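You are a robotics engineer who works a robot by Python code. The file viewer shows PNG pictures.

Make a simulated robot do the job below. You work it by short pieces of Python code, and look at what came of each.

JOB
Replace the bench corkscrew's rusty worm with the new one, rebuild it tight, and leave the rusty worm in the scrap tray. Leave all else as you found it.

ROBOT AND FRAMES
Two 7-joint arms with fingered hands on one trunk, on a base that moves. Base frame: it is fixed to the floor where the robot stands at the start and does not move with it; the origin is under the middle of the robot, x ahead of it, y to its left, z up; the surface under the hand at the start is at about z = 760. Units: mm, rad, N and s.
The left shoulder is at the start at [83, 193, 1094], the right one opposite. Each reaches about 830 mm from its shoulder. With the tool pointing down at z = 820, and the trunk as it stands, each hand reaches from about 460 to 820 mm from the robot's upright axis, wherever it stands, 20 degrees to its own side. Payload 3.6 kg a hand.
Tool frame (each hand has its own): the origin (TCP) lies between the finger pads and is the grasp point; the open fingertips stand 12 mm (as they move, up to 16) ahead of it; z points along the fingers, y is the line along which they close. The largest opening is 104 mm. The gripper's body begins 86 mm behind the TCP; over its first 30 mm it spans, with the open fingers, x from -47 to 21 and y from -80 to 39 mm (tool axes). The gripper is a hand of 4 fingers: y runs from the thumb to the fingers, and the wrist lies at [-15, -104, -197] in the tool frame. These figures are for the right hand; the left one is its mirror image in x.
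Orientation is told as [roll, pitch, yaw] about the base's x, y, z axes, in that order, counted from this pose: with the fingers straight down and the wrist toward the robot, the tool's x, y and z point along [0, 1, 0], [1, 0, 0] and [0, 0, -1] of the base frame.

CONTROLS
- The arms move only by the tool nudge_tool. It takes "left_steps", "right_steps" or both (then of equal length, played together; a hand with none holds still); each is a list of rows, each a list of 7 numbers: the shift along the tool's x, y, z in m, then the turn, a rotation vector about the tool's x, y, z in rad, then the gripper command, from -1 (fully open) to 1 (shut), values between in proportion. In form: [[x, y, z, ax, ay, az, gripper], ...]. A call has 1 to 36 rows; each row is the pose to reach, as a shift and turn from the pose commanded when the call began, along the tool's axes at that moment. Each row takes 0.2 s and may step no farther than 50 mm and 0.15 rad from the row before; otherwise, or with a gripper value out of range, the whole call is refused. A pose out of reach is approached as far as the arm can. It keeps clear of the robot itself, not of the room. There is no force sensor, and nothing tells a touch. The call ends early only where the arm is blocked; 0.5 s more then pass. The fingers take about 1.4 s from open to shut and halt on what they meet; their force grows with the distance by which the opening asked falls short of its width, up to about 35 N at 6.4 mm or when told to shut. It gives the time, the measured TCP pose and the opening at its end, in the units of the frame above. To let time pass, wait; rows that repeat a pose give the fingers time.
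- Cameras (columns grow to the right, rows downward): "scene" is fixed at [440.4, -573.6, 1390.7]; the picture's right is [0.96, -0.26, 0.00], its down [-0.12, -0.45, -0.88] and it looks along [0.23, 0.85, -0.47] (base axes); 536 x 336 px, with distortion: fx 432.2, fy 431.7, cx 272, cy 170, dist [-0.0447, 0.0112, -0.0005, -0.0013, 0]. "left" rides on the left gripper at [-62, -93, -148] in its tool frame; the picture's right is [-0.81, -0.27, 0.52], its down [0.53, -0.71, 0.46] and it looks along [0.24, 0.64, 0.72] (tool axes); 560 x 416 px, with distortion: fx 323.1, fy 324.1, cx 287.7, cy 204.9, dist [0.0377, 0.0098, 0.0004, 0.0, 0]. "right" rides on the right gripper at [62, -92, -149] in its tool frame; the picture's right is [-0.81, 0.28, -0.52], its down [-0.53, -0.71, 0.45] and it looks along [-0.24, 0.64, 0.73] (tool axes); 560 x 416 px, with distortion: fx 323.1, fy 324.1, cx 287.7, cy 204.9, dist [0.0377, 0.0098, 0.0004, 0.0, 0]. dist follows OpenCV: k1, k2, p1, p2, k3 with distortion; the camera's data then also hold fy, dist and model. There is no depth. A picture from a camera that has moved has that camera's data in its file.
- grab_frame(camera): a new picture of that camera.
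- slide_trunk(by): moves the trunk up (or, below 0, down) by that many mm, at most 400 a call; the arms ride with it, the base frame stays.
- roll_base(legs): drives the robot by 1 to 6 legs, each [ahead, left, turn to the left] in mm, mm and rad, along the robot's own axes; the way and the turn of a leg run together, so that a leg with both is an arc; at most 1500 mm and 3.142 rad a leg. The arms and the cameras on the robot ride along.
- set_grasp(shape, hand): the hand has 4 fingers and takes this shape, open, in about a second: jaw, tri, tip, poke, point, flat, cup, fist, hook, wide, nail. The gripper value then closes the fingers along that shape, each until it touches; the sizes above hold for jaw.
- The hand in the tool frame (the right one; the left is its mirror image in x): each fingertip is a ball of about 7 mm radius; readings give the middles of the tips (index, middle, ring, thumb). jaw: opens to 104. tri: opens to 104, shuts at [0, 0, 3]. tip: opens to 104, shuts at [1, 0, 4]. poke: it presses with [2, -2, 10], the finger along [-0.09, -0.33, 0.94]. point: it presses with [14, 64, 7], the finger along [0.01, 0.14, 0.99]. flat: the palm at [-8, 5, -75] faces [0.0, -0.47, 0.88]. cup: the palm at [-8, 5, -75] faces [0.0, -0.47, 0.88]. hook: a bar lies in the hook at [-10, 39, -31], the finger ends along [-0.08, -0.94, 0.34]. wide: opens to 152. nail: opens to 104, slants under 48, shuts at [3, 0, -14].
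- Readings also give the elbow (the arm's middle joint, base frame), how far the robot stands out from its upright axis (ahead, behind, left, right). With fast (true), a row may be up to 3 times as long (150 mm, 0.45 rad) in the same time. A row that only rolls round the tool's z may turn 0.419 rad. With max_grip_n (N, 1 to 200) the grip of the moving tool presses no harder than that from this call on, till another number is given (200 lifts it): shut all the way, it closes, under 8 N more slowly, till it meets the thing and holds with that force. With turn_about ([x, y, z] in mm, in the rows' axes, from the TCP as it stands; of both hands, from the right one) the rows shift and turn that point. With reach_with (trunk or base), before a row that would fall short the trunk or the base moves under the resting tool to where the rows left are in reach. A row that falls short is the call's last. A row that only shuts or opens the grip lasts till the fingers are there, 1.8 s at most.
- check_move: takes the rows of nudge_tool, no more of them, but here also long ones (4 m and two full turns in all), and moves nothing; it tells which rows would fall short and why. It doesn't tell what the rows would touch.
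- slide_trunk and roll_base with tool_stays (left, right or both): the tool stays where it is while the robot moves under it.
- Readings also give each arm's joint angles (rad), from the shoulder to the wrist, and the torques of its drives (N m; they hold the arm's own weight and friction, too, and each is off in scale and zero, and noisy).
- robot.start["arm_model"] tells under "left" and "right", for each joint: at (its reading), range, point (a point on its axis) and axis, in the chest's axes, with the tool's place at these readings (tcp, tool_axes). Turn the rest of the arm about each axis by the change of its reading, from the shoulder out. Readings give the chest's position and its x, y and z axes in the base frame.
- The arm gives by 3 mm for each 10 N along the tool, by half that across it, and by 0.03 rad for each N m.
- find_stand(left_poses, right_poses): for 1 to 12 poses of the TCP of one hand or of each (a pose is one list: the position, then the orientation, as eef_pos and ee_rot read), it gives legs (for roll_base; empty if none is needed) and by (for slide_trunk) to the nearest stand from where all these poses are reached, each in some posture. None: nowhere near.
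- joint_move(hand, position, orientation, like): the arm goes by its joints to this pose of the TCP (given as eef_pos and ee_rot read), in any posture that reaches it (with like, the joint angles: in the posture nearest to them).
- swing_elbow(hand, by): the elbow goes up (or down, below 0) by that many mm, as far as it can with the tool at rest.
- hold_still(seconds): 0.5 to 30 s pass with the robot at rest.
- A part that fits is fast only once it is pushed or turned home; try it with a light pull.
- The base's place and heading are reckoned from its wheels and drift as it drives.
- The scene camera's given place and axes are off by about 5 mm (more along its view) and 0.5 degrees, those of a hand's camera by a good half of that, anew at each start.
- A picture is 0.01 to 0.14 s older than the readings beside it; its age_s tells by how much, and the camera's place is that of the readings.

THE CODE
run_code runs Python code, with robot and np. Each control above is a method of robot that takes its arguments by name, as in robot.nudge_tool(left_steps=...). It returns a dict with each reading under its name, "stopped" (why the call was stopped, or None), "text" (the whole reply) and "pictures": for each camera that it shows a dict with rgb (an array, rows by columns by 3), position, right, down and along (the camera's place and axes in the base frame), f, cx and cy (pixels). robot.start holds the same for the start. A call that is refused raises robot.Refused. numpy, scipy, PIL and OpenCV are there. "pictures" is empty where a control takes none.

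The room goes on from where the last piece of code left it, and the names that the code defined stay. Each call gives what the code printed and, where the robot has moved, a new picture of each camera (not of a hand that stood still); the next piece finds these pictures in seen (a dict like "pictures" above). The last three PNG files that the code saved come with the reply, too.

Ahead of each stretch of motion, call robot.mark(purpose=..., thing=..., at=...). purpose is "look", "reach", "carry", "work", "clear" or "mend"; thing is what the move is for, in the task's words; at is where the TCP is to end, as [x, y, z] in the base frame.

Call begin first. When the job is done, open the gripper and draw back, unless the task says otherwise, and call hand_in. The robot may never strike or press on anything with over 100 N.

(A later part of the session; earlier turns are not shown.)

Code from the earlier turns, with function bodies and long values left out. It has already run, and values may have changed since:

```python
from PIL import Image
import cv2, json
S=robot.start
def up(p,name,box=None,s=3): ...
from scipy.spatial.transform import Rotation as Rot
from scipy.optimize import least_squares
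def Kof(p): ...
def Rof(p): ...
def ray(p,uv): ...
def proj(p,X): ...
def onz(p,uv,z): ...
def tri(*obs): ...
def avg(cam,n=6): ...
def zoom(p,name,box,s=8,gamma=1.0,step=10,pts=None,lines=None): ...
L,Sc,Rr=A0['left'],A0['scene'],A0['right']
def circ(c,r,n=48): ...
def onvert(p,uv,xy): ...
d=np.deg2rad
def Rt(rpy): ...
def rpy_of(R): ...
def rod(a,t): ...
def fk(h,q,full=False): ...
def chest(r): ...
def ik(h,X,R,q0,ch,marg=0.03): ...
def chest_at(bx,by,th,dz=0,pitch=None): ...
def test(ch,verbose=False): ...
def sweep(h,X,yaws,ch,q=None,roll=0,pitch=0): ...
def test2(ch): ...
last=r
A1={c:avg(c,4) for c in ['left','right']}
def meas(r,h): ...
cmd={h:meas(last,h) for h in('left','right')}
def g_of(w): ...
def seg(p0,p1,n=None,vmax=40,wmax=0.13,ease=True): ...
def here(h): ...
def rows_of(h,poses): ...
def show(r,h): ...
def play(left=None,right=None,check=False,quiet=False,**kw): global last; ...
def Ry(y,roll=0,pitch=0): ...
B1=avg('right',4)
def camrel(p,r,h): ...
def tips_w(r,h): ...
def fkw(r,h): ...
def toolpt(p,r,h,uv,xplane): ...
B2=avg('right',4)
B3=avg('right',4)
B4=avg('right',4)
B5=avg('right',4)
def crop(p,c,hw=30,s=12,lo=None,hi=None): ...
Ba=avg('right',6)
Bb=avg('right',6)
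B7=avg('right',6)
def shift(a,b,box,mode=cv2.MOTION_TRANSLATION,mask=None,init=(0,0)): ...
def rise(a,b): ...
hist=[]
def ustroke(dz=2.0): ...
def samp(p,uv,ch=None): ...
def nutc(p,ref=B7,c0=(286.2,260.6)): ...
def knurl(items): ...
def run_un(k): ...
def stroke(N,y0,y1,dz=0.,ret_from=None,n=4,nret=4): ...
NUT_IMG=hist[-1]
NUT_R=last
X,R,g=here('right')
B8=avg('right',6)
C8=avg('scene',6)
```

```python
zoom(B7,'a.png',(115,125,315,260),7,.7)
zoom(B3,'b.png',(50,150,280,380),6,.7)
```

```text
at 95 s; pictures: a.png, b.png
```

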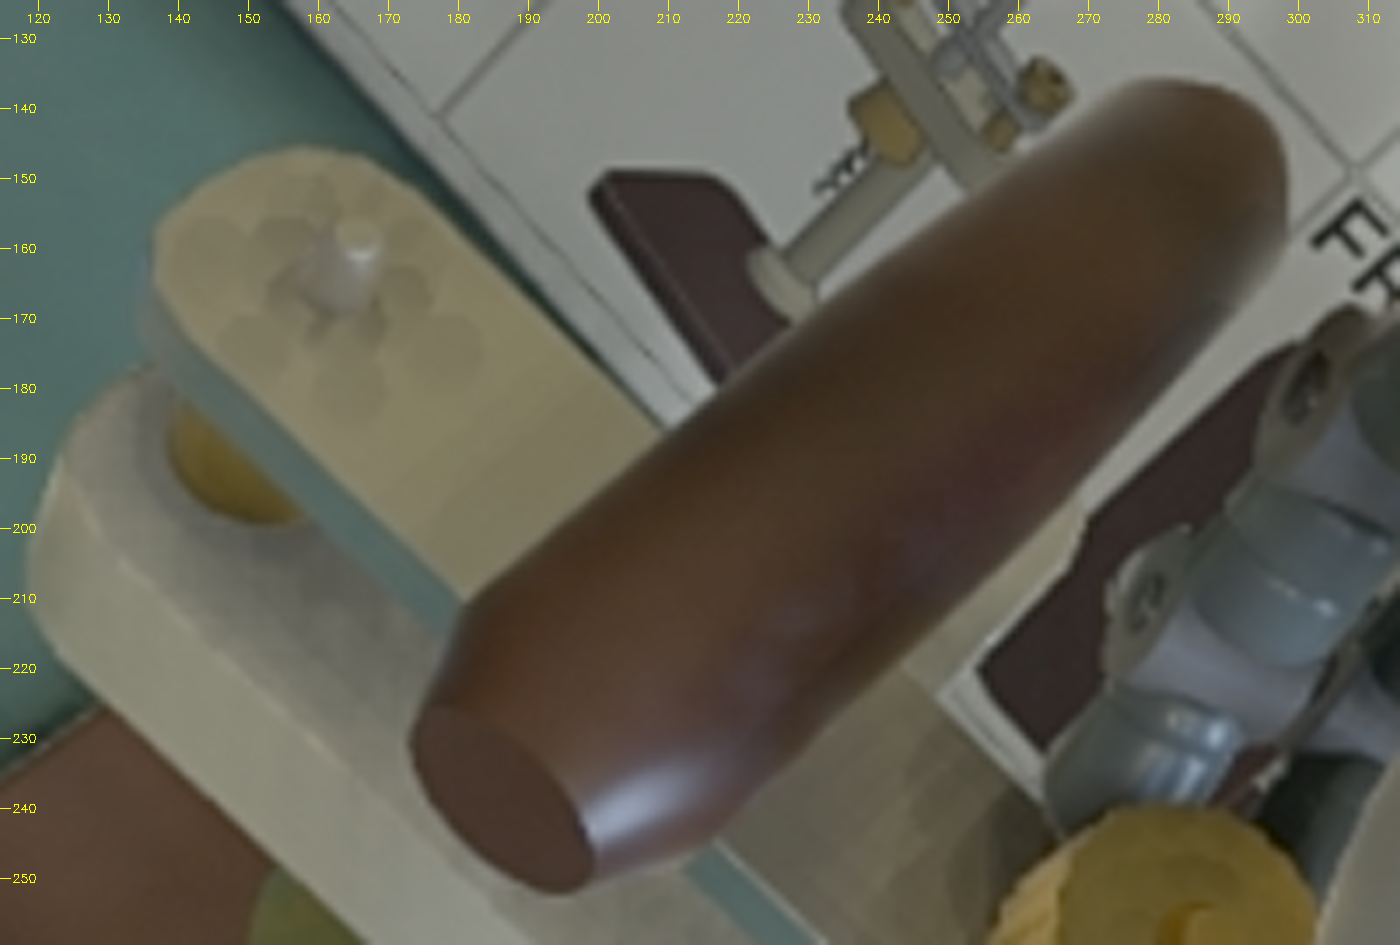

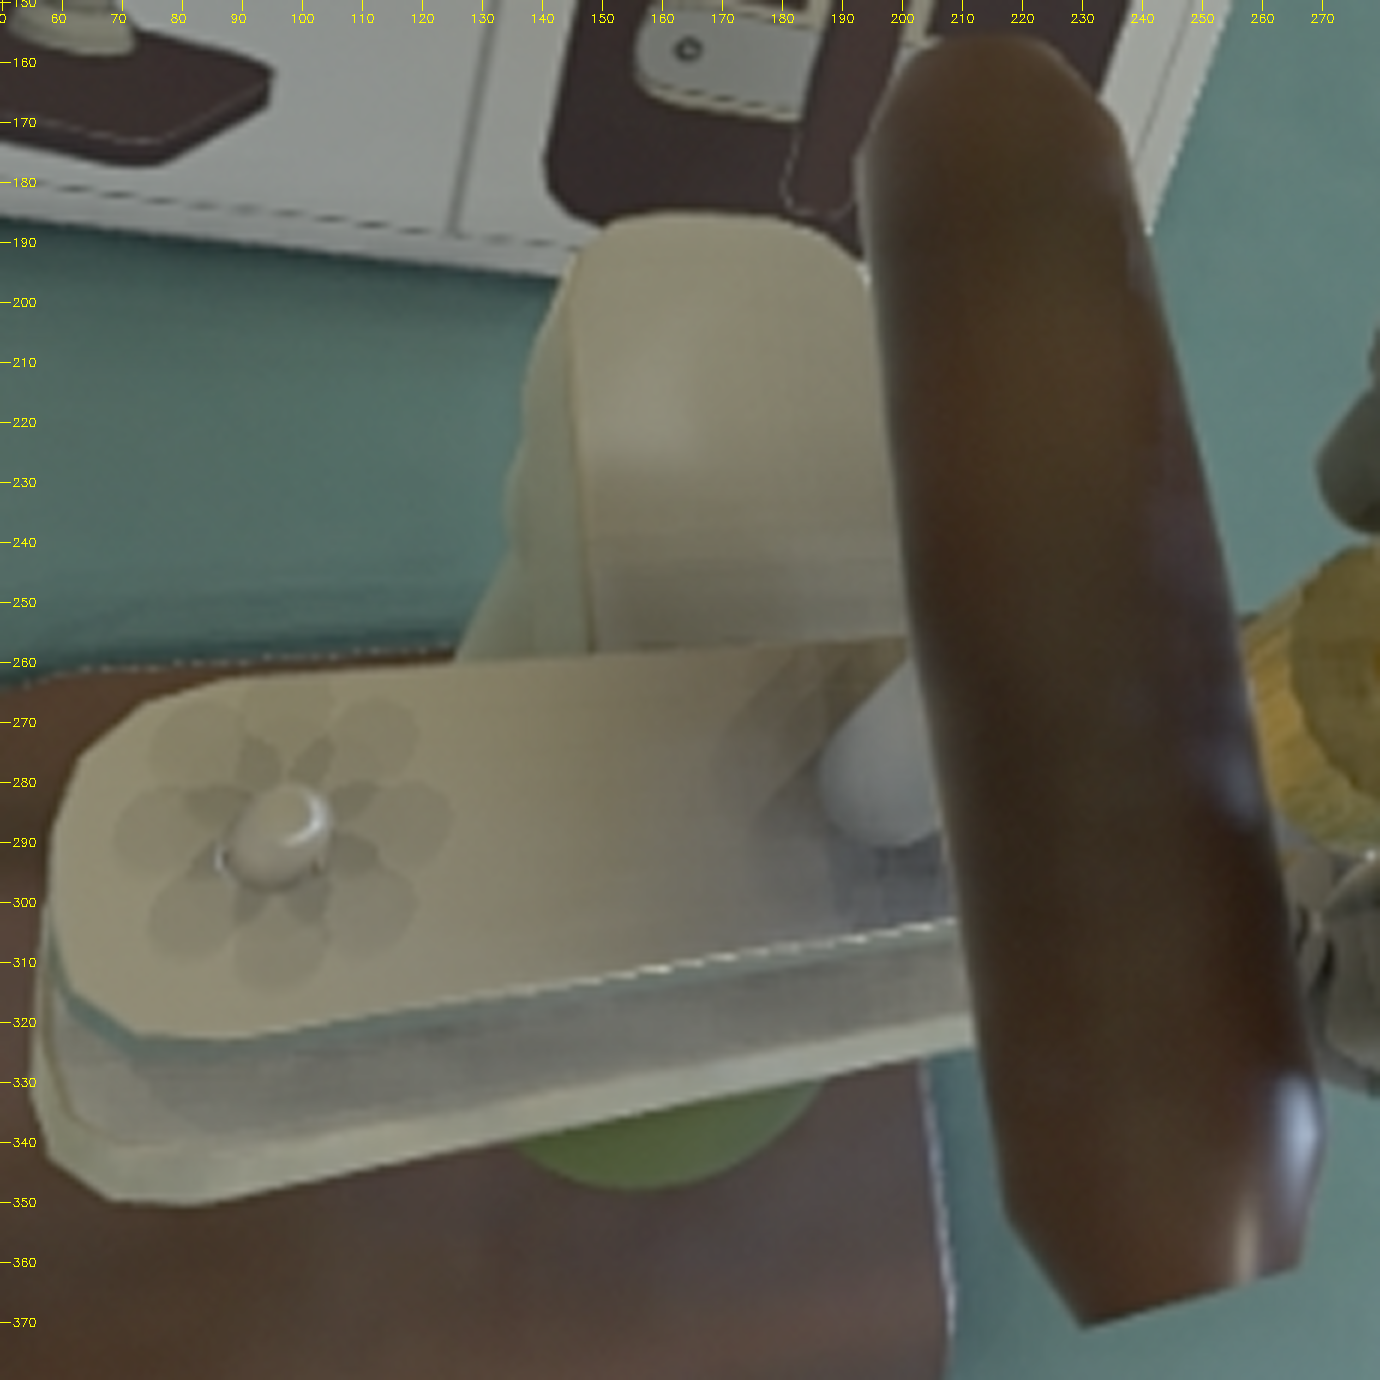

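```python
print('pin top',tri((B1,(86,292.5)),(B3,(99,285.3)),(B7,(165.5,157.8))))
print('pin top +L',tri((B1,(86,292.5)),(B3,(99,285.3)),(B7,(165.5,157.8)),(A1['left'],(536,174.7))))
print('pin base',tri((B1,(83,296.5)),(B3,(95,291)),(B7,(163,164))))
print('handle end',tri((B1,(179.7,366.3)),(B3,(248,365.5)),(B7,(186.3,238.7))))
print('nut top',tri((B1,(238,290.8)),(B3,(285.3,262.3)),(A1['right'],(63.7,71.3))))
print('stud base',[onz(B8,(252.3,283),z) for z in (974,976,978)])
```

```text
pin top (array([674.93, 160.52, 986.75]), [array([-3. ,  1.8]), array([0.3, 0.2]), array([3. , 0.4])])
pin top +L (array([676.68, 161.49, 982.6 ]), [array([-4.6,  0.3]), array([-2.9, -1.2]), array([2.5, 2. ]), array([ 2.8, -0.9])])
pin base (array([674.72, 161.05, 979.95]), [array([-2.2,  1.1]), array([ 0.9, -0.4]), array([1.5, 0.3])])
handle end (array([ 636.83,  112.32, 1019.11]), [array([-3.1,  1.4]), array([1. , 0.6]), array([3.4, 0.6])])
nut top (array([686.6 ,  72.38, 993.2 ]), [array([-1. , -0.1]), array([ 1.3, -0.6]), array([-0.2,  0.4])])
stud base [array([686.46,  74.85, 974.  ]), array([685.28,  75.02, 976.  ]), array([684.1 ,  75.19, 978.  ])]
at 95 s; pictures: none, as the robot has not moved
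```

```python
robot.mark(purpose='reach',thing="corkscrew's handle bar",at=[681,117,1021])
r=robot.set_grasp(shape='tri',hand='left'); print(r['stopped'],r['left_eef_pos'],r['left_fingertips'],r['right_width'])
cmd['left']=(np.array([632.5,336.8,1120.0]),Ry(0))
PARK=(np.array([665,-45,1035.]),Ry(30),1.)
pr=seg(here('right'),PARK,n=6)
pl=seg(here('left'),([681,117,1068],Ry(-83),g_of(44)),n=14)
play(left=pl,right=pr,check=True)
r=play(left=pl,right=pr,max_grip_n=8)
D1={c:avg(c,5) for c in('left','right','scene')}
print(fkw(r,'left'))
zoom(D1['left'],'a.png',(220,170,460,400),5,.7,step=20)
zoom(D1['right'],'b.png',(60,0,320,290),5,.7,step=20)
```

```text
None [633.8, 334.4, 1118.8] [[-8.6, 58.0, 2.9], [8.6, 59.0, 4.2], [24.7, -6.9, -51.0], [0.6, -60.5, 2.8]] 20.2
14 rows: every row is in reach
left fingertips at the last pose, as now bent (base frame): [[681.0, 57.0, 1065.0], [698.0, 58.0, 1064.0], [706.0, 125.0, 1120.0], [675.0, 175.0, 1066.0]]
right fingertips at the last pose, as now bent (base frame): [[674.0, -29.0, 1029.0], [681.0, -45.0, 1029.0], [672.0, -69.0, 1098.0], [647.0, -54.0, 1030.0]]
left t 98.9 pos [ 682.2  115.1 1066.6] rpy deg [ -0.11   0.11 -83.02] w 43.6 | err [ 1.2 -1.9 -1.4] [ 0.1   0.13 -0.02]
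   q [2.039, 0.461, -0.744, 1.328, 1.651, -1.768, -0.555] tq [13.89, -1.53, 3.89, 1.59, 0.61, 0.73, 0.13] tips [[-9.3, 28.1, 3.3], [7.7, 28.1, 3.3], [25.6, -6.1, -56.1], [-0.1, -30.5, 3.2]] elbow [494.6, 344.5, 1083.9]
right t 98.9 pos [ 665.2  -45.9 1034.4] rpy deg [-0.23  0.06 30.02] w 20.5 | err [ 0.2 -0.9 -0.6] [-0.23 -0.07  0.02]
   q [2.421, 0.745, -1.471, 1.869, -1.677, 1.262, -2.482] tq [15.16, -0.9, 7.91, -3.79, -0.32, -0.6, 0.06] tips [[7.8, 17.8, 4.0], [-8.8, 15.6, 3.8], [-24.9, -4.6, -64.9], [0.4, -17.6, 2.7]] elbow [447.1, -358.3, 1166.7]
(array([ 682.44,  113.74, 1067.33]), array([ -0.1 ,   0.16, -83.01]))
at 99 s; pictures: scene, right, left, a.png, b.png
```

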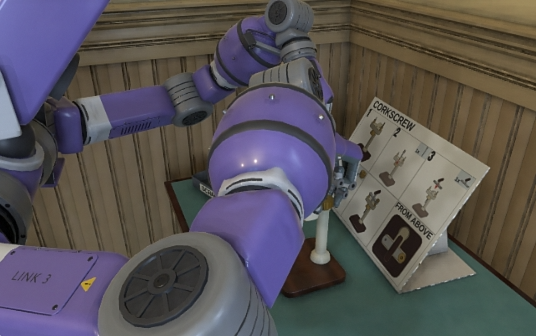

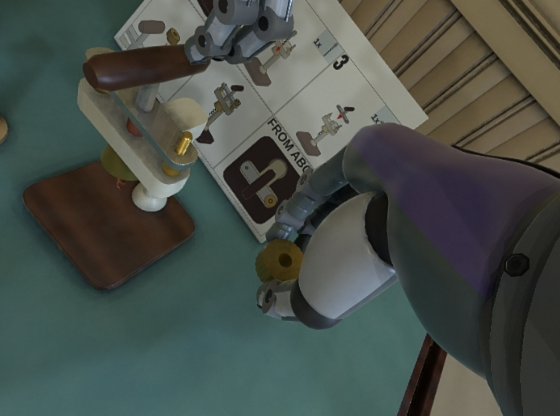

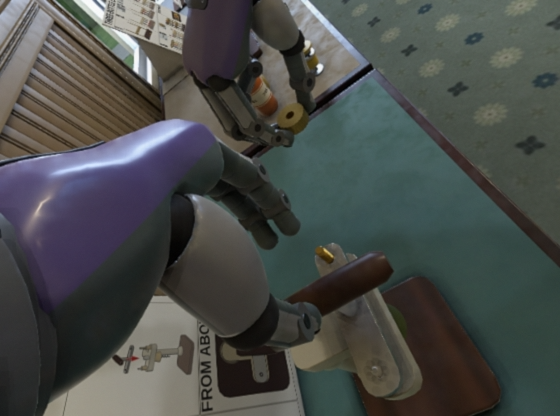

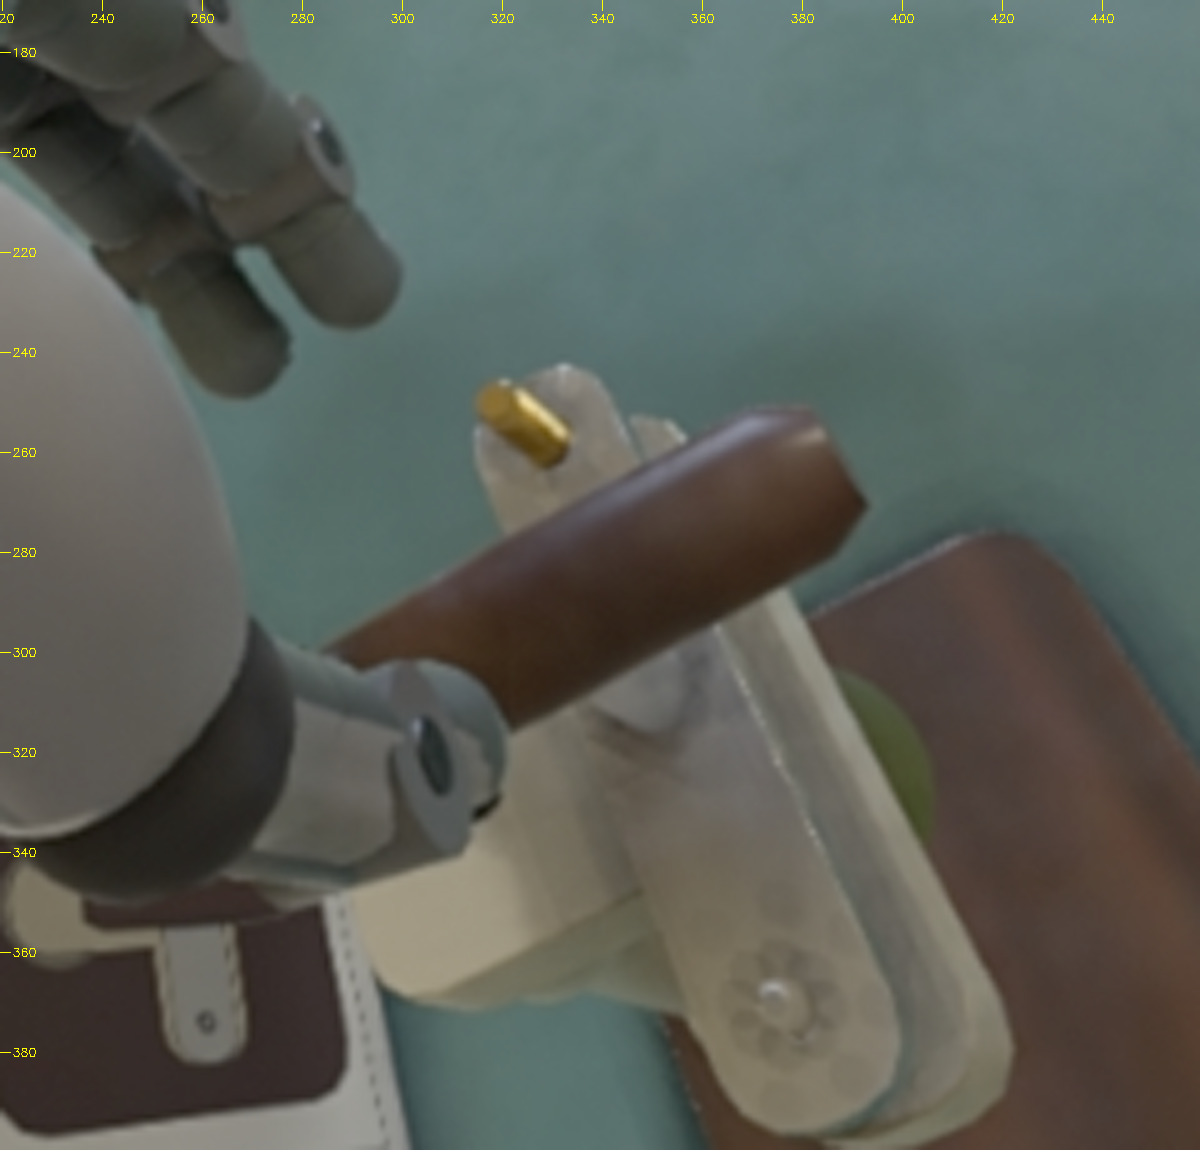

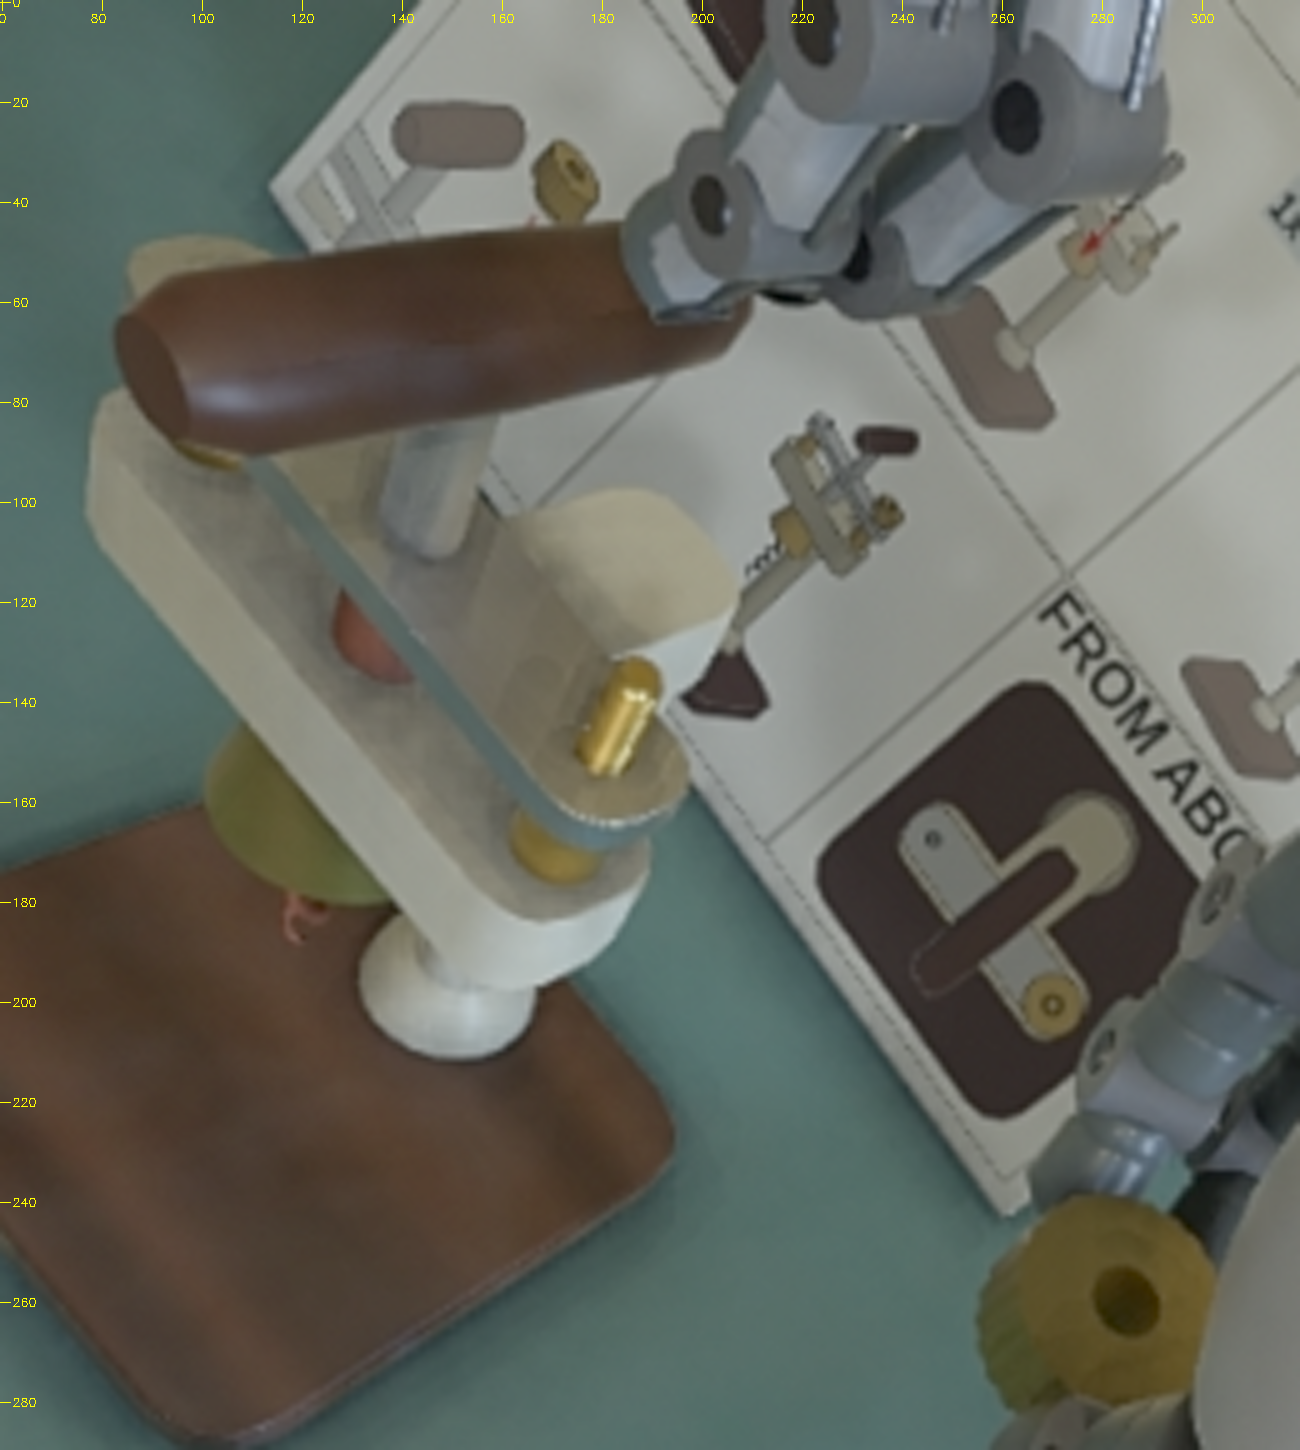

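```python
l,rr=D1['left'],D1['right']
print('stud top',tri((l,(318.3,249.7)),(rr,(187.3,134.3))))
print('stud base',tri((l,(329,258.7)),(rr,(180,150))))
print('handle end',tri((l,(387.3,261)),(rr,(90,74.5))))
print('stem base',tri((l,(348.7,307)),(rr,(145,103))))
print('pin top',onz(l,(373.7,368.7),985),'pin base',onz(l,(376.3,371.3),977))
def cyl_edges(p,c,ax,rad,ts):
    ax=np.array(ax,float);out=[]
    for sgn in(1,-1):
        pts=[]
        for t in ts:
            q=np.array(c)+ax*t; v=q-p['position']; v-=ax*(v@ax); D=np.linalg.norm(v); v/=D; n=np.cross(ax,v)
            pts.append(q+rad*(sgn*n*np.sqrt(1-(rad/D)**2)-v*rad/D))
        out.append(proj(p,pts))
    return out
ax=[np.cos(d(7)),np.sin(d(7)),0]; HC=np.array([681,117,1019.])
T=tips_w(last,'left')
zoom(l,'a.png',(240,200,430,390),6,.7,pts=proj(l,T),lines=cyl_edges(l,HC,ax,11,[-45,45]))
zoom(rr,'b.png',(70,0,260,190),6,.7,pts=proj(rr,T),lines=cyl_edges(rr,HC,ax,11,[-45,45]))
```

```text
stud top (array([688.04,  72.8 , 996.23]), [array([2.4, 0.1]), array([ 2.6, -0.6])])
stud base (array([688.34,  72.97, 975.73]), [array([2.1, 0.1]), array([ 2.3, -0.5])])
handle end (array([ 638.77,  112.35, 1017.21]), [array([ 2. , -0.1]), array([ 2.4, -0.1])])
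stem base (array([683.56, 117.35, 978.36]), [array([1.9, 0.1]), array([ 2. , -0.3])])
pin top [678.97 161.14 985.  ] pin base [680.13 161.68 977.  ]
at 99 s; pictures: a.png, b.png
```

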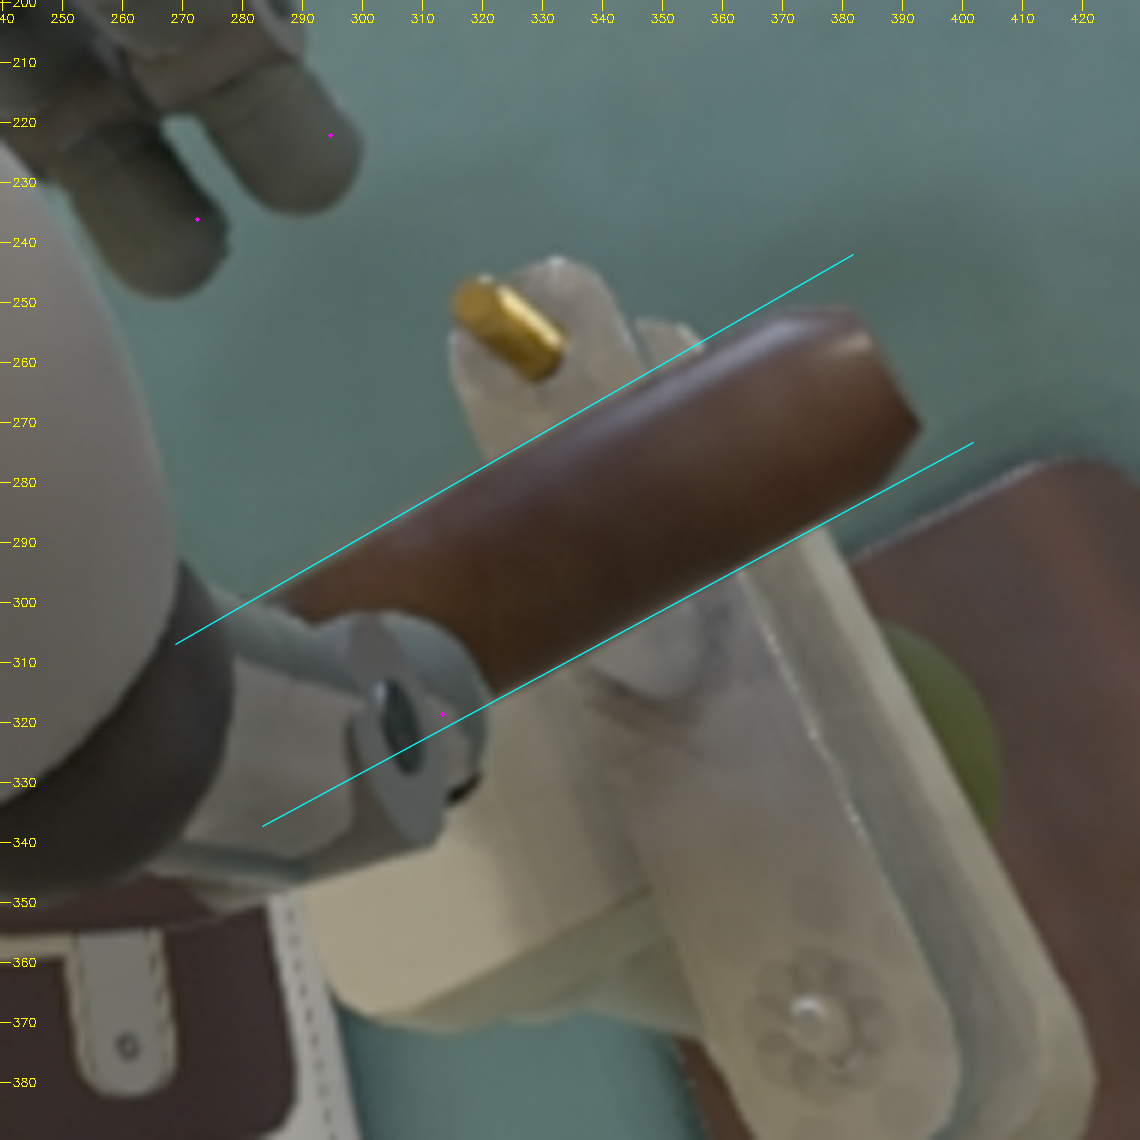

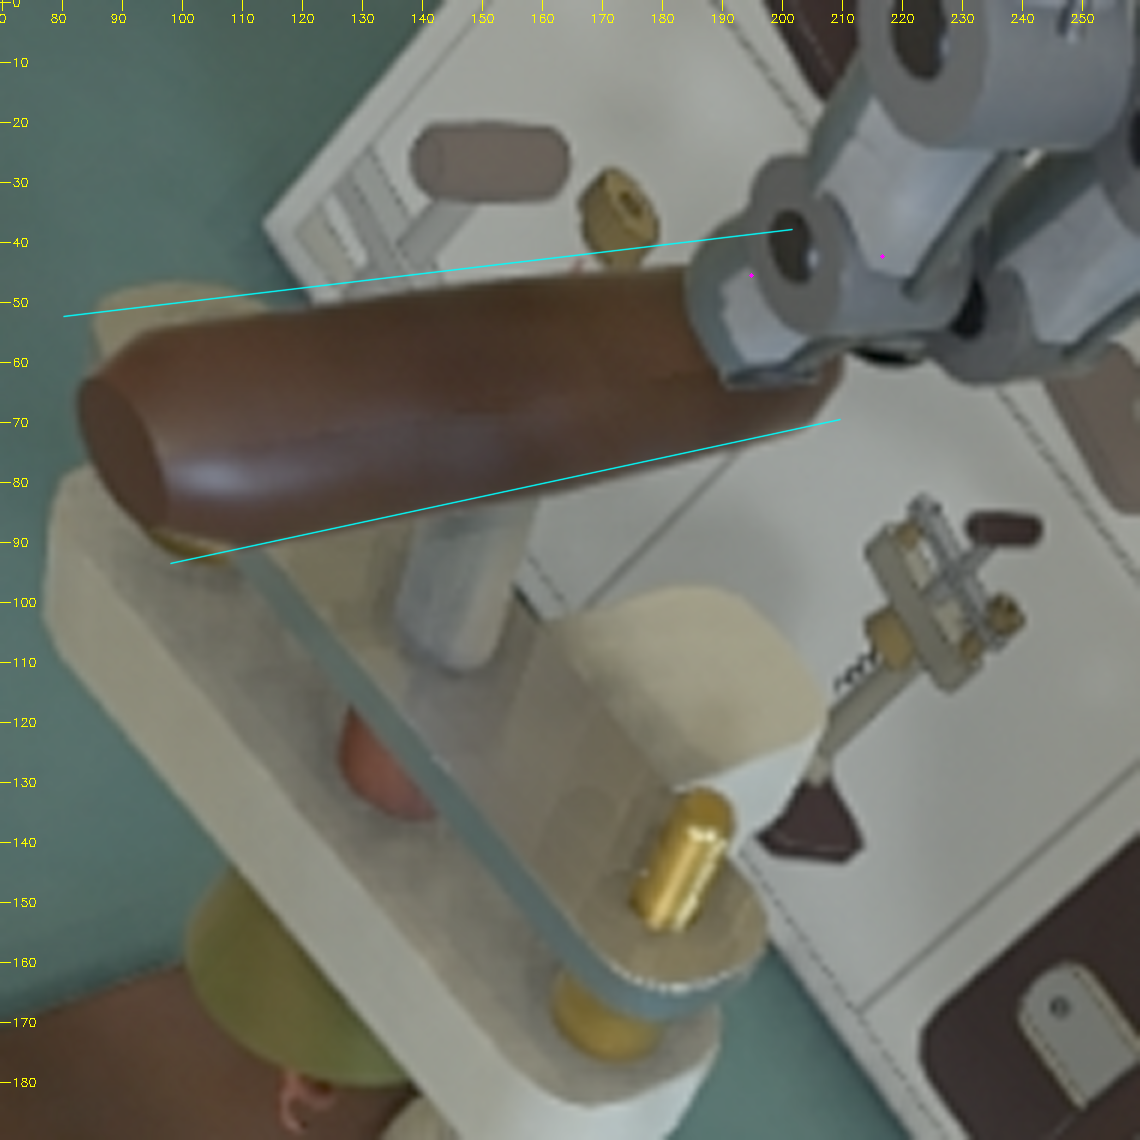

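```python
TL=tri((L,(192.5,92)),(Sc,(375,96.5)),(A1['left'],(213,116)))[0]
BL=tri((L,(292,214.5)),(A1['left'],(323,256)),(D1['right'],(113.5,37)))[0]
BR=tri((Rr,(198.5,113)),(Sc,(398.5,292.5)),(B1,(231.5,230.5)))[0]
TR=tri((Sc,(489.5,167)),(B1,(319,37)))[0]
print(TL,TR,BL,BR)
ex=(TR-TL+BR-BL);ex/=np.linalg.norm(ex); ey=(BL-TL+BR-TR);ey-=ex*(ex@ey);ey/=np.linalg.norm(ey)
CW,CH=int((BR-BL)@ex),int((BL-TL)@ey); print(CW,CH)
def rect(p,O=None,sc=1.0):
    O=TL if O is None else O
    gx,gy=np.meshgrid(np.arange(0,CW,1/sc),np.arange(0,CH,1/sc))
    P=O+gx[...,None]*ex+gy[...,None]*ey
    Xc=(P-p['position'])@Rof(p).T
    x=Xc[...,0]/Xc[...,2];y=Xc[...,1]/Xc[...,2];r2=x*x+y*y;k=p['dist']
    f=1+k[0]*r2+k[1]*r2*r2
    u=(x*f+2*k[2]*x*y+k[3]*(r2+2*x*x))*p['f']+p['cx'];v=(y*f+k[2]*(r2+2*y*y)+2*k[3]*x*y)*p['fy']+p['cy']
    u[(Xc[...,2]<10)|(r2>2)]=-10
    return cv2.remap(cv2.cvtColor(p['rgb'],cv2.COLOR_RGB2GRAY),u.astype(np.float32),v.astype(np.float32),cv2.INTER_CUBIC)
VIEWS={'L0':(L,'left',0),'R0':(Rr,'right',0),'S':(Sc,'scene',0),'L1':(A1['left'],'left',1),'R1':(A1['right'],'right',1),'B1':(B1,'right',1),'B2':(B2,'right',1),'B3':(B3,'right',1),'B4':(B4,'right',1),'B5':(B5,'right',1),'Ba':(Ba,'right',1),'Bb':(Bb,'right',1),'B7':(B7,'right',1),'B8':(B8,'right',1),'D1r':(D1['right'],'right',1),'D1l':(D1['left'],'left',1)}
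RE={k:rect(v[0]) for k,v in VIEWS.items()}
ks=list(RE); Image.fromarray(np.vstack([np.hstack([RE[k] for k in ks[i:i+4]]) for i in range(0,16,4)])).save('a.png')
```

```text
[ 996.98  419.63 1024.8 ] [1011.72   -5.4  1022.6 ] [841.71 415.59 759.19] [858.68  -9.09 757.55]
425 307
at 99 s; pictures: a.png
```

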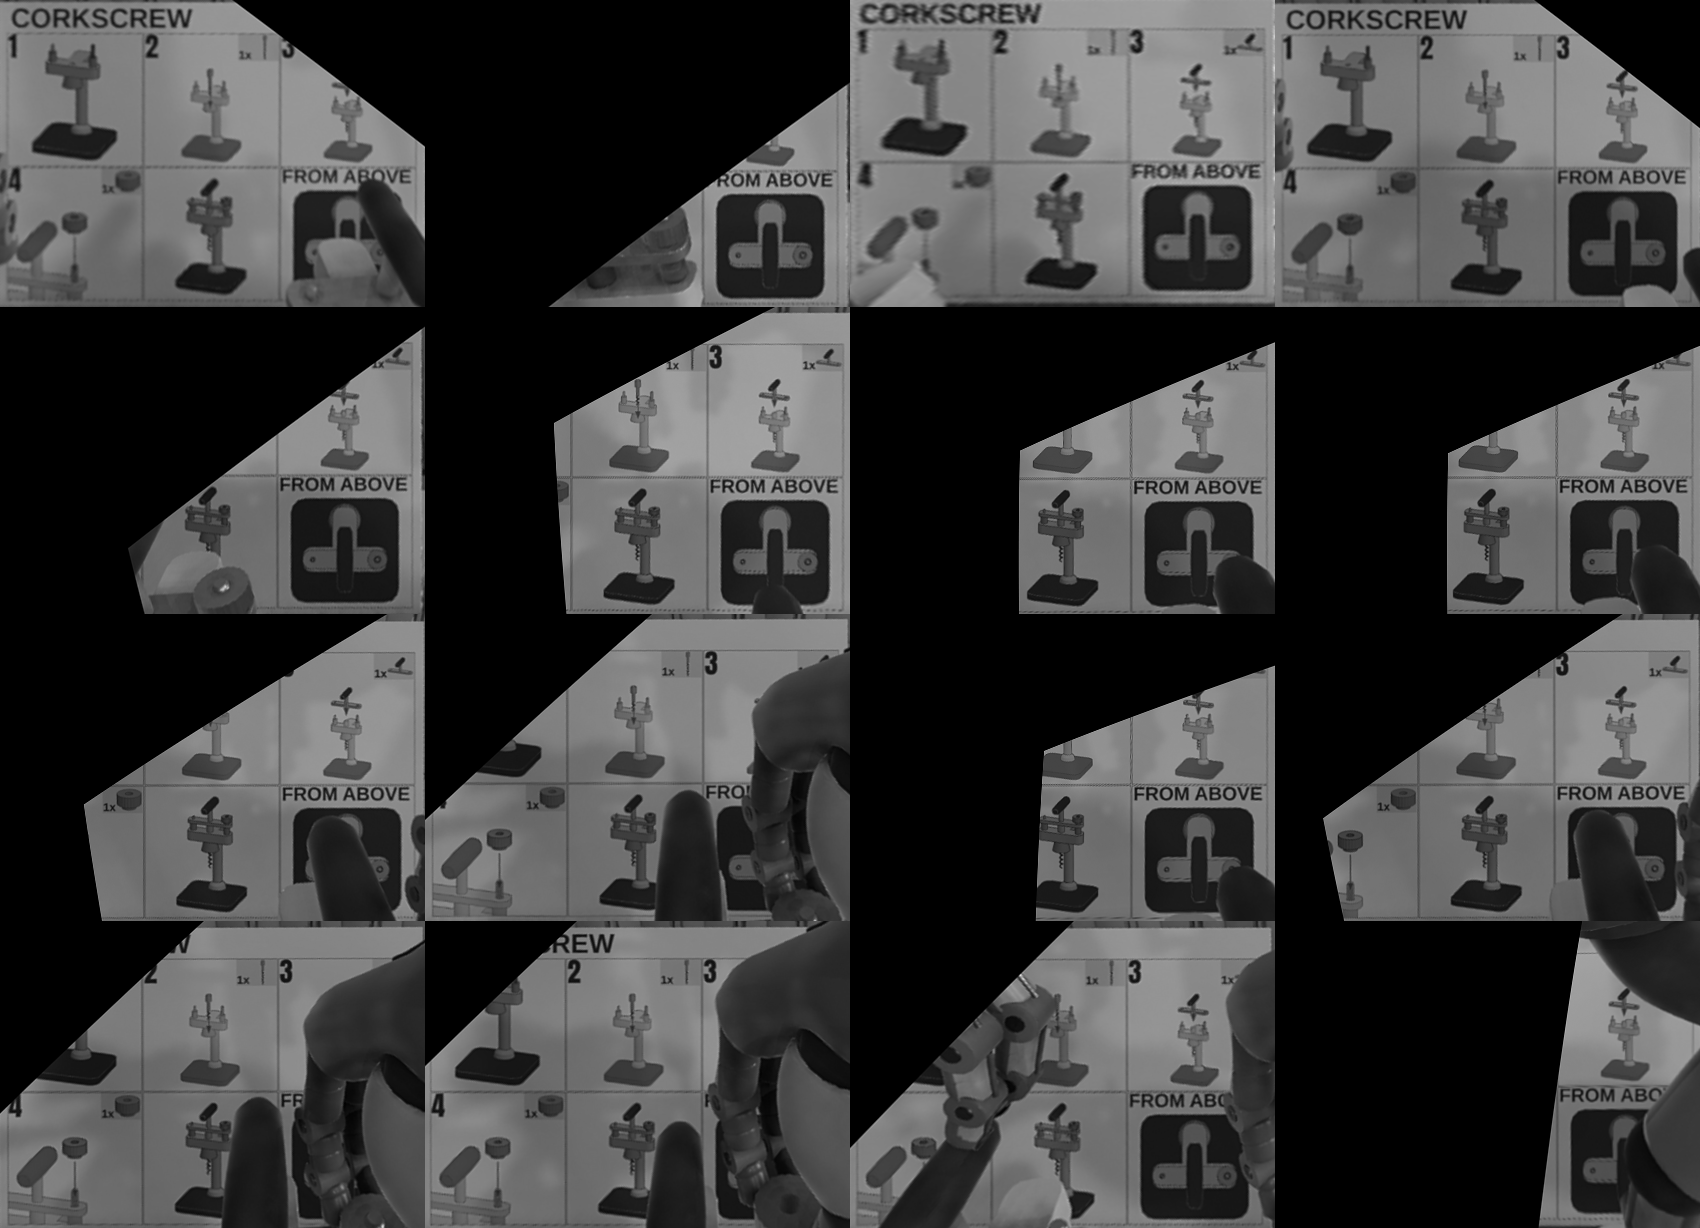

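```python
from scipy.sparse import lil_matrix
ref=RE['L1']; mask=np.zeros_like(ref); mask[14:-14,16:-14]=255
mask[cv2.dilate((ref==0).astype(np.uint8),np.ones((31,31)))>0]=0; mask[268:,250:]=0; mask[240:,385:]=0; mask[60:180,:30]=0
FE=[('L1',tuple(int(a) for a in q[0])) for q in cv2.goodFeaturesToTrack(cv2.GaussianBlur(ref,(0,0),1.2),70,.02,16,mask=mask,blockSize=9)]
FE+=[('B1',q) for q in[(403,52),(380,55),(351,80)]]+[('R1',q) for q in[(301,287),(388,287)]]
def match(img,ft,hw=12,sr=13,thr=.88):
    k,(x,y)=ft; T_=cv2.GaussianBlur(RE[k],(0,0),.8)[y-hw:y+hw+1,x-hw:x+hw+1]
    I=cv2.copyMakeBorder(cv2.GaussianBlur(img,(0,0),.8),40,40,40,40,cv2.BORDER_CONSTANT)
    Wn=I[y+40-hw-sr:y+40+hw+sr+1,x+40-hw-sr:x+40+hw+sr+1]
    R_=cv2.matchTemplate(Wn,T_,cv2.TM_CCOEFF_NORMED); _,m,_,(i,j)=cv2.minMaxLoc(R_)
    if m<thr or not(0<i<2*sr and 0<j<2*sr): return None
    if (Wn[j:j+2*hw+1,i:i+2*hw+1]<3).any(): return None
    q=R_[j-1:j+2,i-1:i+2].astype(float)
    g=np.array([q[1,2]-q[1,0],q[2,1]-q[0,1]])/2; hxy=(q[2,2]+q[0,0]-q[0,2]-q[2,0])/4
    H=np.array([[q[1,2]+q[1,0]-2*q[1,1],hxy],[hxy,q[2,1]+q[0,1]-2*q[1,1]]])
    if np.linalg.eigvalsh(H).max()>-.004: return None
    o=-np.linalg.solve(H,g)
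    if abs(o).max()>1: return None
    return np.array([x+i-sr,y+j-sr])+o
def card_obs(p):
    img=rect(p);o={}
    for n,ft in enumerate(FE):
        m=match(img,ft)
        if m is not None: o[n]=proj(p,TL+m[0]*ex+m[1]*ey)
    return o
OBS={k:card_obs(v[0]) for k,v in VIEWS.items()}
print({k:len(v) for k,v in OBS.items()})
MAN={'pin_top':{'B1':(86,292.5),'B3':(99,285.3),'B7':(165.5,157.8),'L1':(536,174.7),'D1l':(373.7,368.7),'L0':(421.7,114.3)},
 'pin_base':{'B1':(83,296.5),'B3':(95,291),'B7':(163,164),'D1l':(376.3,371.3),'L1':(535.3,177.7)},
 'hend':{'B1':(179.7,366.3),'B3':(248,365.5),'B7':(186.3,238.7),'D1l':(387.3,261),'D1r':(90,74.5),'L0':(490,77.5)},
 'nut_top':{'B1':(238,290.8),'B3':(285.3,262.3),'R1':(63.7,71.3),'L0':(497.5,46.8),'S':(310.7,184.8)},
 'stud_top':{'B1':(240.3,289),'B3':(287.8,260.2),'R1':(64,68.5),'B7':(287.8,258.8),'B5':(282,257),'D1l':(318.3,249.7),'D1r':(187.3,134.3)},
 'stud_base':{'D1l':(329,258.7),'D1r':(180,150),'B8':(252.3,283)},
 'newtop':{'L0':(377,248.7),'S':(246.8,183.5)}}
def corr(p,mount,noise=None,base=None):
    R=Rof(p);X=np.array(p['position'],float)
    X=X+R.T@mount[:3]; R=Rot.from_rotvec(mount[3:]/1000).as_matrix()@R
    if noise is not None:
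        X=X+noise[:3]; R=R@Rot.from_rotvec(noise[3:]/1000).as_matrix().T
    if base is not None:
        Rz=rod([0,0,1],base[2]/1000); X=Rz@X+[base[0],base[1],0]; R=R@Rz.T
    q=dict(p); q['position']=X; q['right'],q['down'],q['along']=R; return q
def fproj(p,P):
    Xc=(np.atleast_2d(P)-p['position'])@np.array([p['right'],p['down'],p['along']]).T
    x=Xc[:,0]/Xc[:,2];y=Xc[:,1]/Xc[:,2];r2=x*x+y*y;k=p['dist'];f=1+k[0]*r2+k[1]*r2*r2
    return np.c_[(x*f+2*k[2]*x*y+k[3]*(r2+2*x*x))*p['f']+p['cx'],(y*f+k[2]*(r2+2*y*y)+2*k[3]*x*y)*p['fy']+p['cy']]
def BA():
    global MOUNT,CAM,PTS,CARD,BASE
    ks=list(VIEWS); mk=list(MAN); nf=len(FE)
    P0_=[]
    for m in mk: P0_.append(tri(*[(VIEWS[k][0],uv) for k,uv in MAN[m].items()])[0])
    x0=np.r_[np.zeros(18+3+6*len(ks)+3),np.array([f[1] for f in FE],float).ravel(),np.ravel(P0_)]
    en=np.cross(ex,ey); o1=21+6*len(ks); o2=o1+3; o3=o2+2*nf
    def un(x):
        mt={'left':x[:6],'right':x[6:12],'scene':x[12:18]}
        cams={k:corr(VIEWS[k][0],mt[VIEWS[k][1]],x[21+6*i:27+6*i],x[18:21] if VIEWS[k][2]==0 and VIEWS[k][1]!='scene' else None) for i,k in enumerate(ks)}
        f=x[o2:o3].reshape(-1,2); C=TL+f[:,:1]*ex+f[:,1:]*ey+(x[o1]+x[o1+1]*f[:,:1]/400+x[o1+2]*f[:,1:]/300)*en
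        return mt,cams,C,dict(zip(mk,x[o3:].reshape(-1,3)))
    def res(x,rep=False):
        mt,cams,C,M=un(x); R_=[]
        for k in ks:
            ids=list(OBS[k])
            if ids:
                e=fproj(cams[k],C[ids])-np.array([OBS[k][i] for i in ids]); R_.append(e.ravel()/.3)
                if rep: print(k,len(ids),'rms %.2f'%np.sqrt(np.median(e**2)*2.2),x[21+6*ks.index(k):27+6*ks.index(k)])
        for m in mk:
            e=np.array([fproj(cams[k],M[m])[0]-uv for k,uv in MAN[m].items()]); R_.append(e.ravel()/.5)
            if rep: print(m,M[m],e.round(1).tolist())
        R_.append(x[:12]/np.tile([2.5]*3+[4.5]*3,2)); R_.append(x[12:18]/np.array([5,5,8,9,9,9.])); R_.append(x[18:21]/np.array([3,3,4.]))
        R_.append(x[21:o1]/np.tile([.8]*3+[1.8]*3,len(ks))); R_.append((x[o2:o3]-x0[o2:o3])/30); R_.append(x[o1:o2]/30)
        return np.concatenate(R_)
    s=least_squares(res,x0,loss='soft_l1',f_scale=2,max_nfev=25)
    res(s.x,True); MOUNT,CAM,CARD,PTS=un(s.x); BASE=s.x[18:21]; print(MOUNT,BASE)
import time; t0=time.time(); BA(); print(time.time()-t0)
```

```text
{'L0': 60, 'R0': 16, 'S': 69, 'L1': 71, 'R1': 26, 'B1': 43, 'B2': 34, 'B3': 31, 'B4': 32, 'B5': 32, 'Ba': 30, 'Bb': 37, 'B7': 29, 'B8': 37, 'D1r': 37, 'D1l': 15}
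L0 60 rms 0.06 [ 0.24  0.24 -0.39 -1.33  1.25 -0.12]
R0 16 rms 0.06 [-0.08 -0.13  0.35 -0.29 -0.73  0.05]
S 69 rms 0.04 [-0.02  0.11 -0.04 -0.1   0.12  0.07]
L1 71 rms 0.05 [-0.35  0.22 -0.27  1.71 -0.96 -0.6 ]
R1 26 rms 0.05 [-0.31  0.05 -0.15 -0.66  1.86 -0.1 ]
B1 43 rms 0.05 [ 0.09  1.65 -0.9  -0.58  0.39  1.22]
B2 34 rms 0.04 [ 0.53 -0.13  0.51  0.14 -0.74 -0.3 ]
B3 31 rms 0.06 [0.49 0.21 0.5  0.97 1.8  0.45]
B4 32 rms 0.06 [-0.56 -0.24  1.44 -0.11 -0.85 -0.41]
B5 32 rms 0.06 [-0.36 -0.09 -0.66 -0.66  0.37 -0.1 ]
Ba 30 rms 0.06 [ 0.15  0.12  0.15 -0.31 -0.34 -0.31]
Bb 37 rms 0.06 [ 0.22 -0.27 -0.23  0.95 -0.79 -1.29]
B7 29 rms 0.05 [ 0.2  -0.65  0.08  1.48 -0.03  0.8 ]
B8 37 rms 0.06 [ 0.95 -0.41 -0.61 -1.05  0.17 -0.66]
D1r 37 rms 0.05 [-0.39 -0.03 -0.07  0.55 -1.12  0.67]
D1l 15 rms 0.06 [-0.73 -0.19  0.53  0.01  0.83  1.2 ]
pin_top [674.59 161.93 984.79] [[-0.5, 0.5], [0.0, 0.1], [0.5, 0.5], [0.4, -0.3], [-0.2, 0.5], [-0.9, -0.3]]
pin_base [674.37 162.58 978.5 ] [[0.1, -0.4], [0.5, -1.0], [-0.8, -0.4], [0.9, -0.2], [0.2, 1.5]]
hend [ 635.62  112.68 1018.3 ] [[0.0, 0.1], [-0.3, -0.2], [0.2, -0.1], [-0.2, -0.7], [-0.4, 0.1], [-0.1, 0.1]]
nut_top [685.39  73.26 993.44] [[0.3, -0.3], [-0.1, 0.2], [0.1, 0.0], [-0.1, 0.2], [-0.3, -0.2]]
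stud_top [685.61  73.35 996.43] [[-0.3, 0.0], [-0.0, 0.2], [-0.1, -0.3], [0.2, 0.5], [-0.1, 0.0], [-0.1, 0.1], [0.4, -0.1]]
stud_base [685.57  73.39 975.81] [[-0.0, -0.1], [-0.2, 0.2], [0.1, -0.3]]
newtop [610.01 280.23 892.47] [[-0.0, -0.0], [-0.0, 0.0]]
{'left': array([ 3.06, -0.53,  0.44,  2.4 , -2.27,  3.66]), 'right': array([ 0.15,  0.5 , -3.41, -0.64, -2.11,  0.88]), 'scene': array([-2.  , -0.45, 14.42,  3.32,  2.54, -1.04])} [ 2.31  1.58 -0.64]
36.10239934921265
at 99 s; pictures: none, as the robot has not moved
```

```python
NOM={}
for h,off,prs in(('left',[-62,-93,-148],[(S['pictures']['left'],S),(D1['left'],last)]),('right',[62,-92,-149],[(S['pictures']['right'],S),(D1['right'],last),(NUT_IMG,NUT_R)])):
    Rs=Rot.from_matrix([camrel(p,r_,h)[1] for p,r_ in prs]).mean().as_matrix(); NOM[h]=(np.array(off,float),Rs)
    print(h,[camrel(p,r_,h)[0] for p,r_ in prs])
def loc(p,h,extra=None,verbose=True):
    p0=corr(p,MOUNT[h]); o=card_obs(p); ids=list(o)
    def res(x):
        c=corr(p,MOUNT[h],x); R_=[x/np.array([.8]*3+[1.8]*3)]
        if ids: R_.append((fproj(c,CARD[ids])-np.array([o[i] for i in ids])).ravel()/.12)
        if extra: R_.append((fproj(c,np.array([e[0] for e in extra]))-np.array([e[1] for e in extra])).ravel()/.4)
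        return np.concatenate(R_)
    s=least_squares(res,np.zeros(6),loss='soft_l1',f_scale=2); c=corr(p,MOUNT[h],s.x)
    if h!='scene':
        Rn=Rof(p)@Rot.from_rotvec(s.x[3:]/1000).as_matrix().T; Rtool=Rn.T@NOM[h][1]
        c['tcp']=(np.array(p['position'])+s.x[:3]-Rtool@NOM[h][0],Rtool)
        if verbose: print('loc',h,len(ids),'corr',s.x,'tcp',c['tcp'][0],np.rad2deg(rpy_of(Rtool)))
    return c
def look(h,n=5,**k): return loc(avg(h,n),h,**k)
l=loc(D1['left'],'left'); rr=loc(D1['right'],'right')
def tips_c(c,r,h): return c['tcp'][0]+np.array(r[h+'_fingertips'])@c['tcp'][1].T
T=tips_c(l,last,'left')
W0=(PTS['stud_top']+PTS['pin_top'])[:2]/2; HC=np.r_[W0,1018.3]; print(HC)
zoom(l,'a.png',(240,200,430,390),6,.7,pts=proj(l,T),lines=cyl_edges(l,HC,ax,10,[-45,45]))
zoom(rr,'b.png',(70,0,330,290),5,.7,pts=np.vstack([proj(rr,T),proj(rr,tips_c(rr,last,'right'))]),lines=cyl_edges(rr,HC,ax,10,[-45,45]))
```

```text
left [array([ -62.  ,  -93.15, -147.99]), array([ -59.62,  -91.78, -148.2 ])]
right [array([  63.8 ,  -93.55, -148.59]), array([  63.99,  -91.72, -149.07]), array([  62.44,  -93.05, -149.04])]
loc left 15 corr [-0.39  0.13  0.39 -0.3   1.06  0.35] tcp [ 683.94  114.21 1067.05] [ -0.23   0.12 -83.07]
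loc right 37 corr [-0.05 -0.2  -0.07  0.8  -0.71  1.1 ] tcp [ 664.3   -44.25 1034.32] [-0.18  0.07 29.97]
[ 680.1   117.64 1018.3 ]
at 99 s; pictures: a.png, b.png
```

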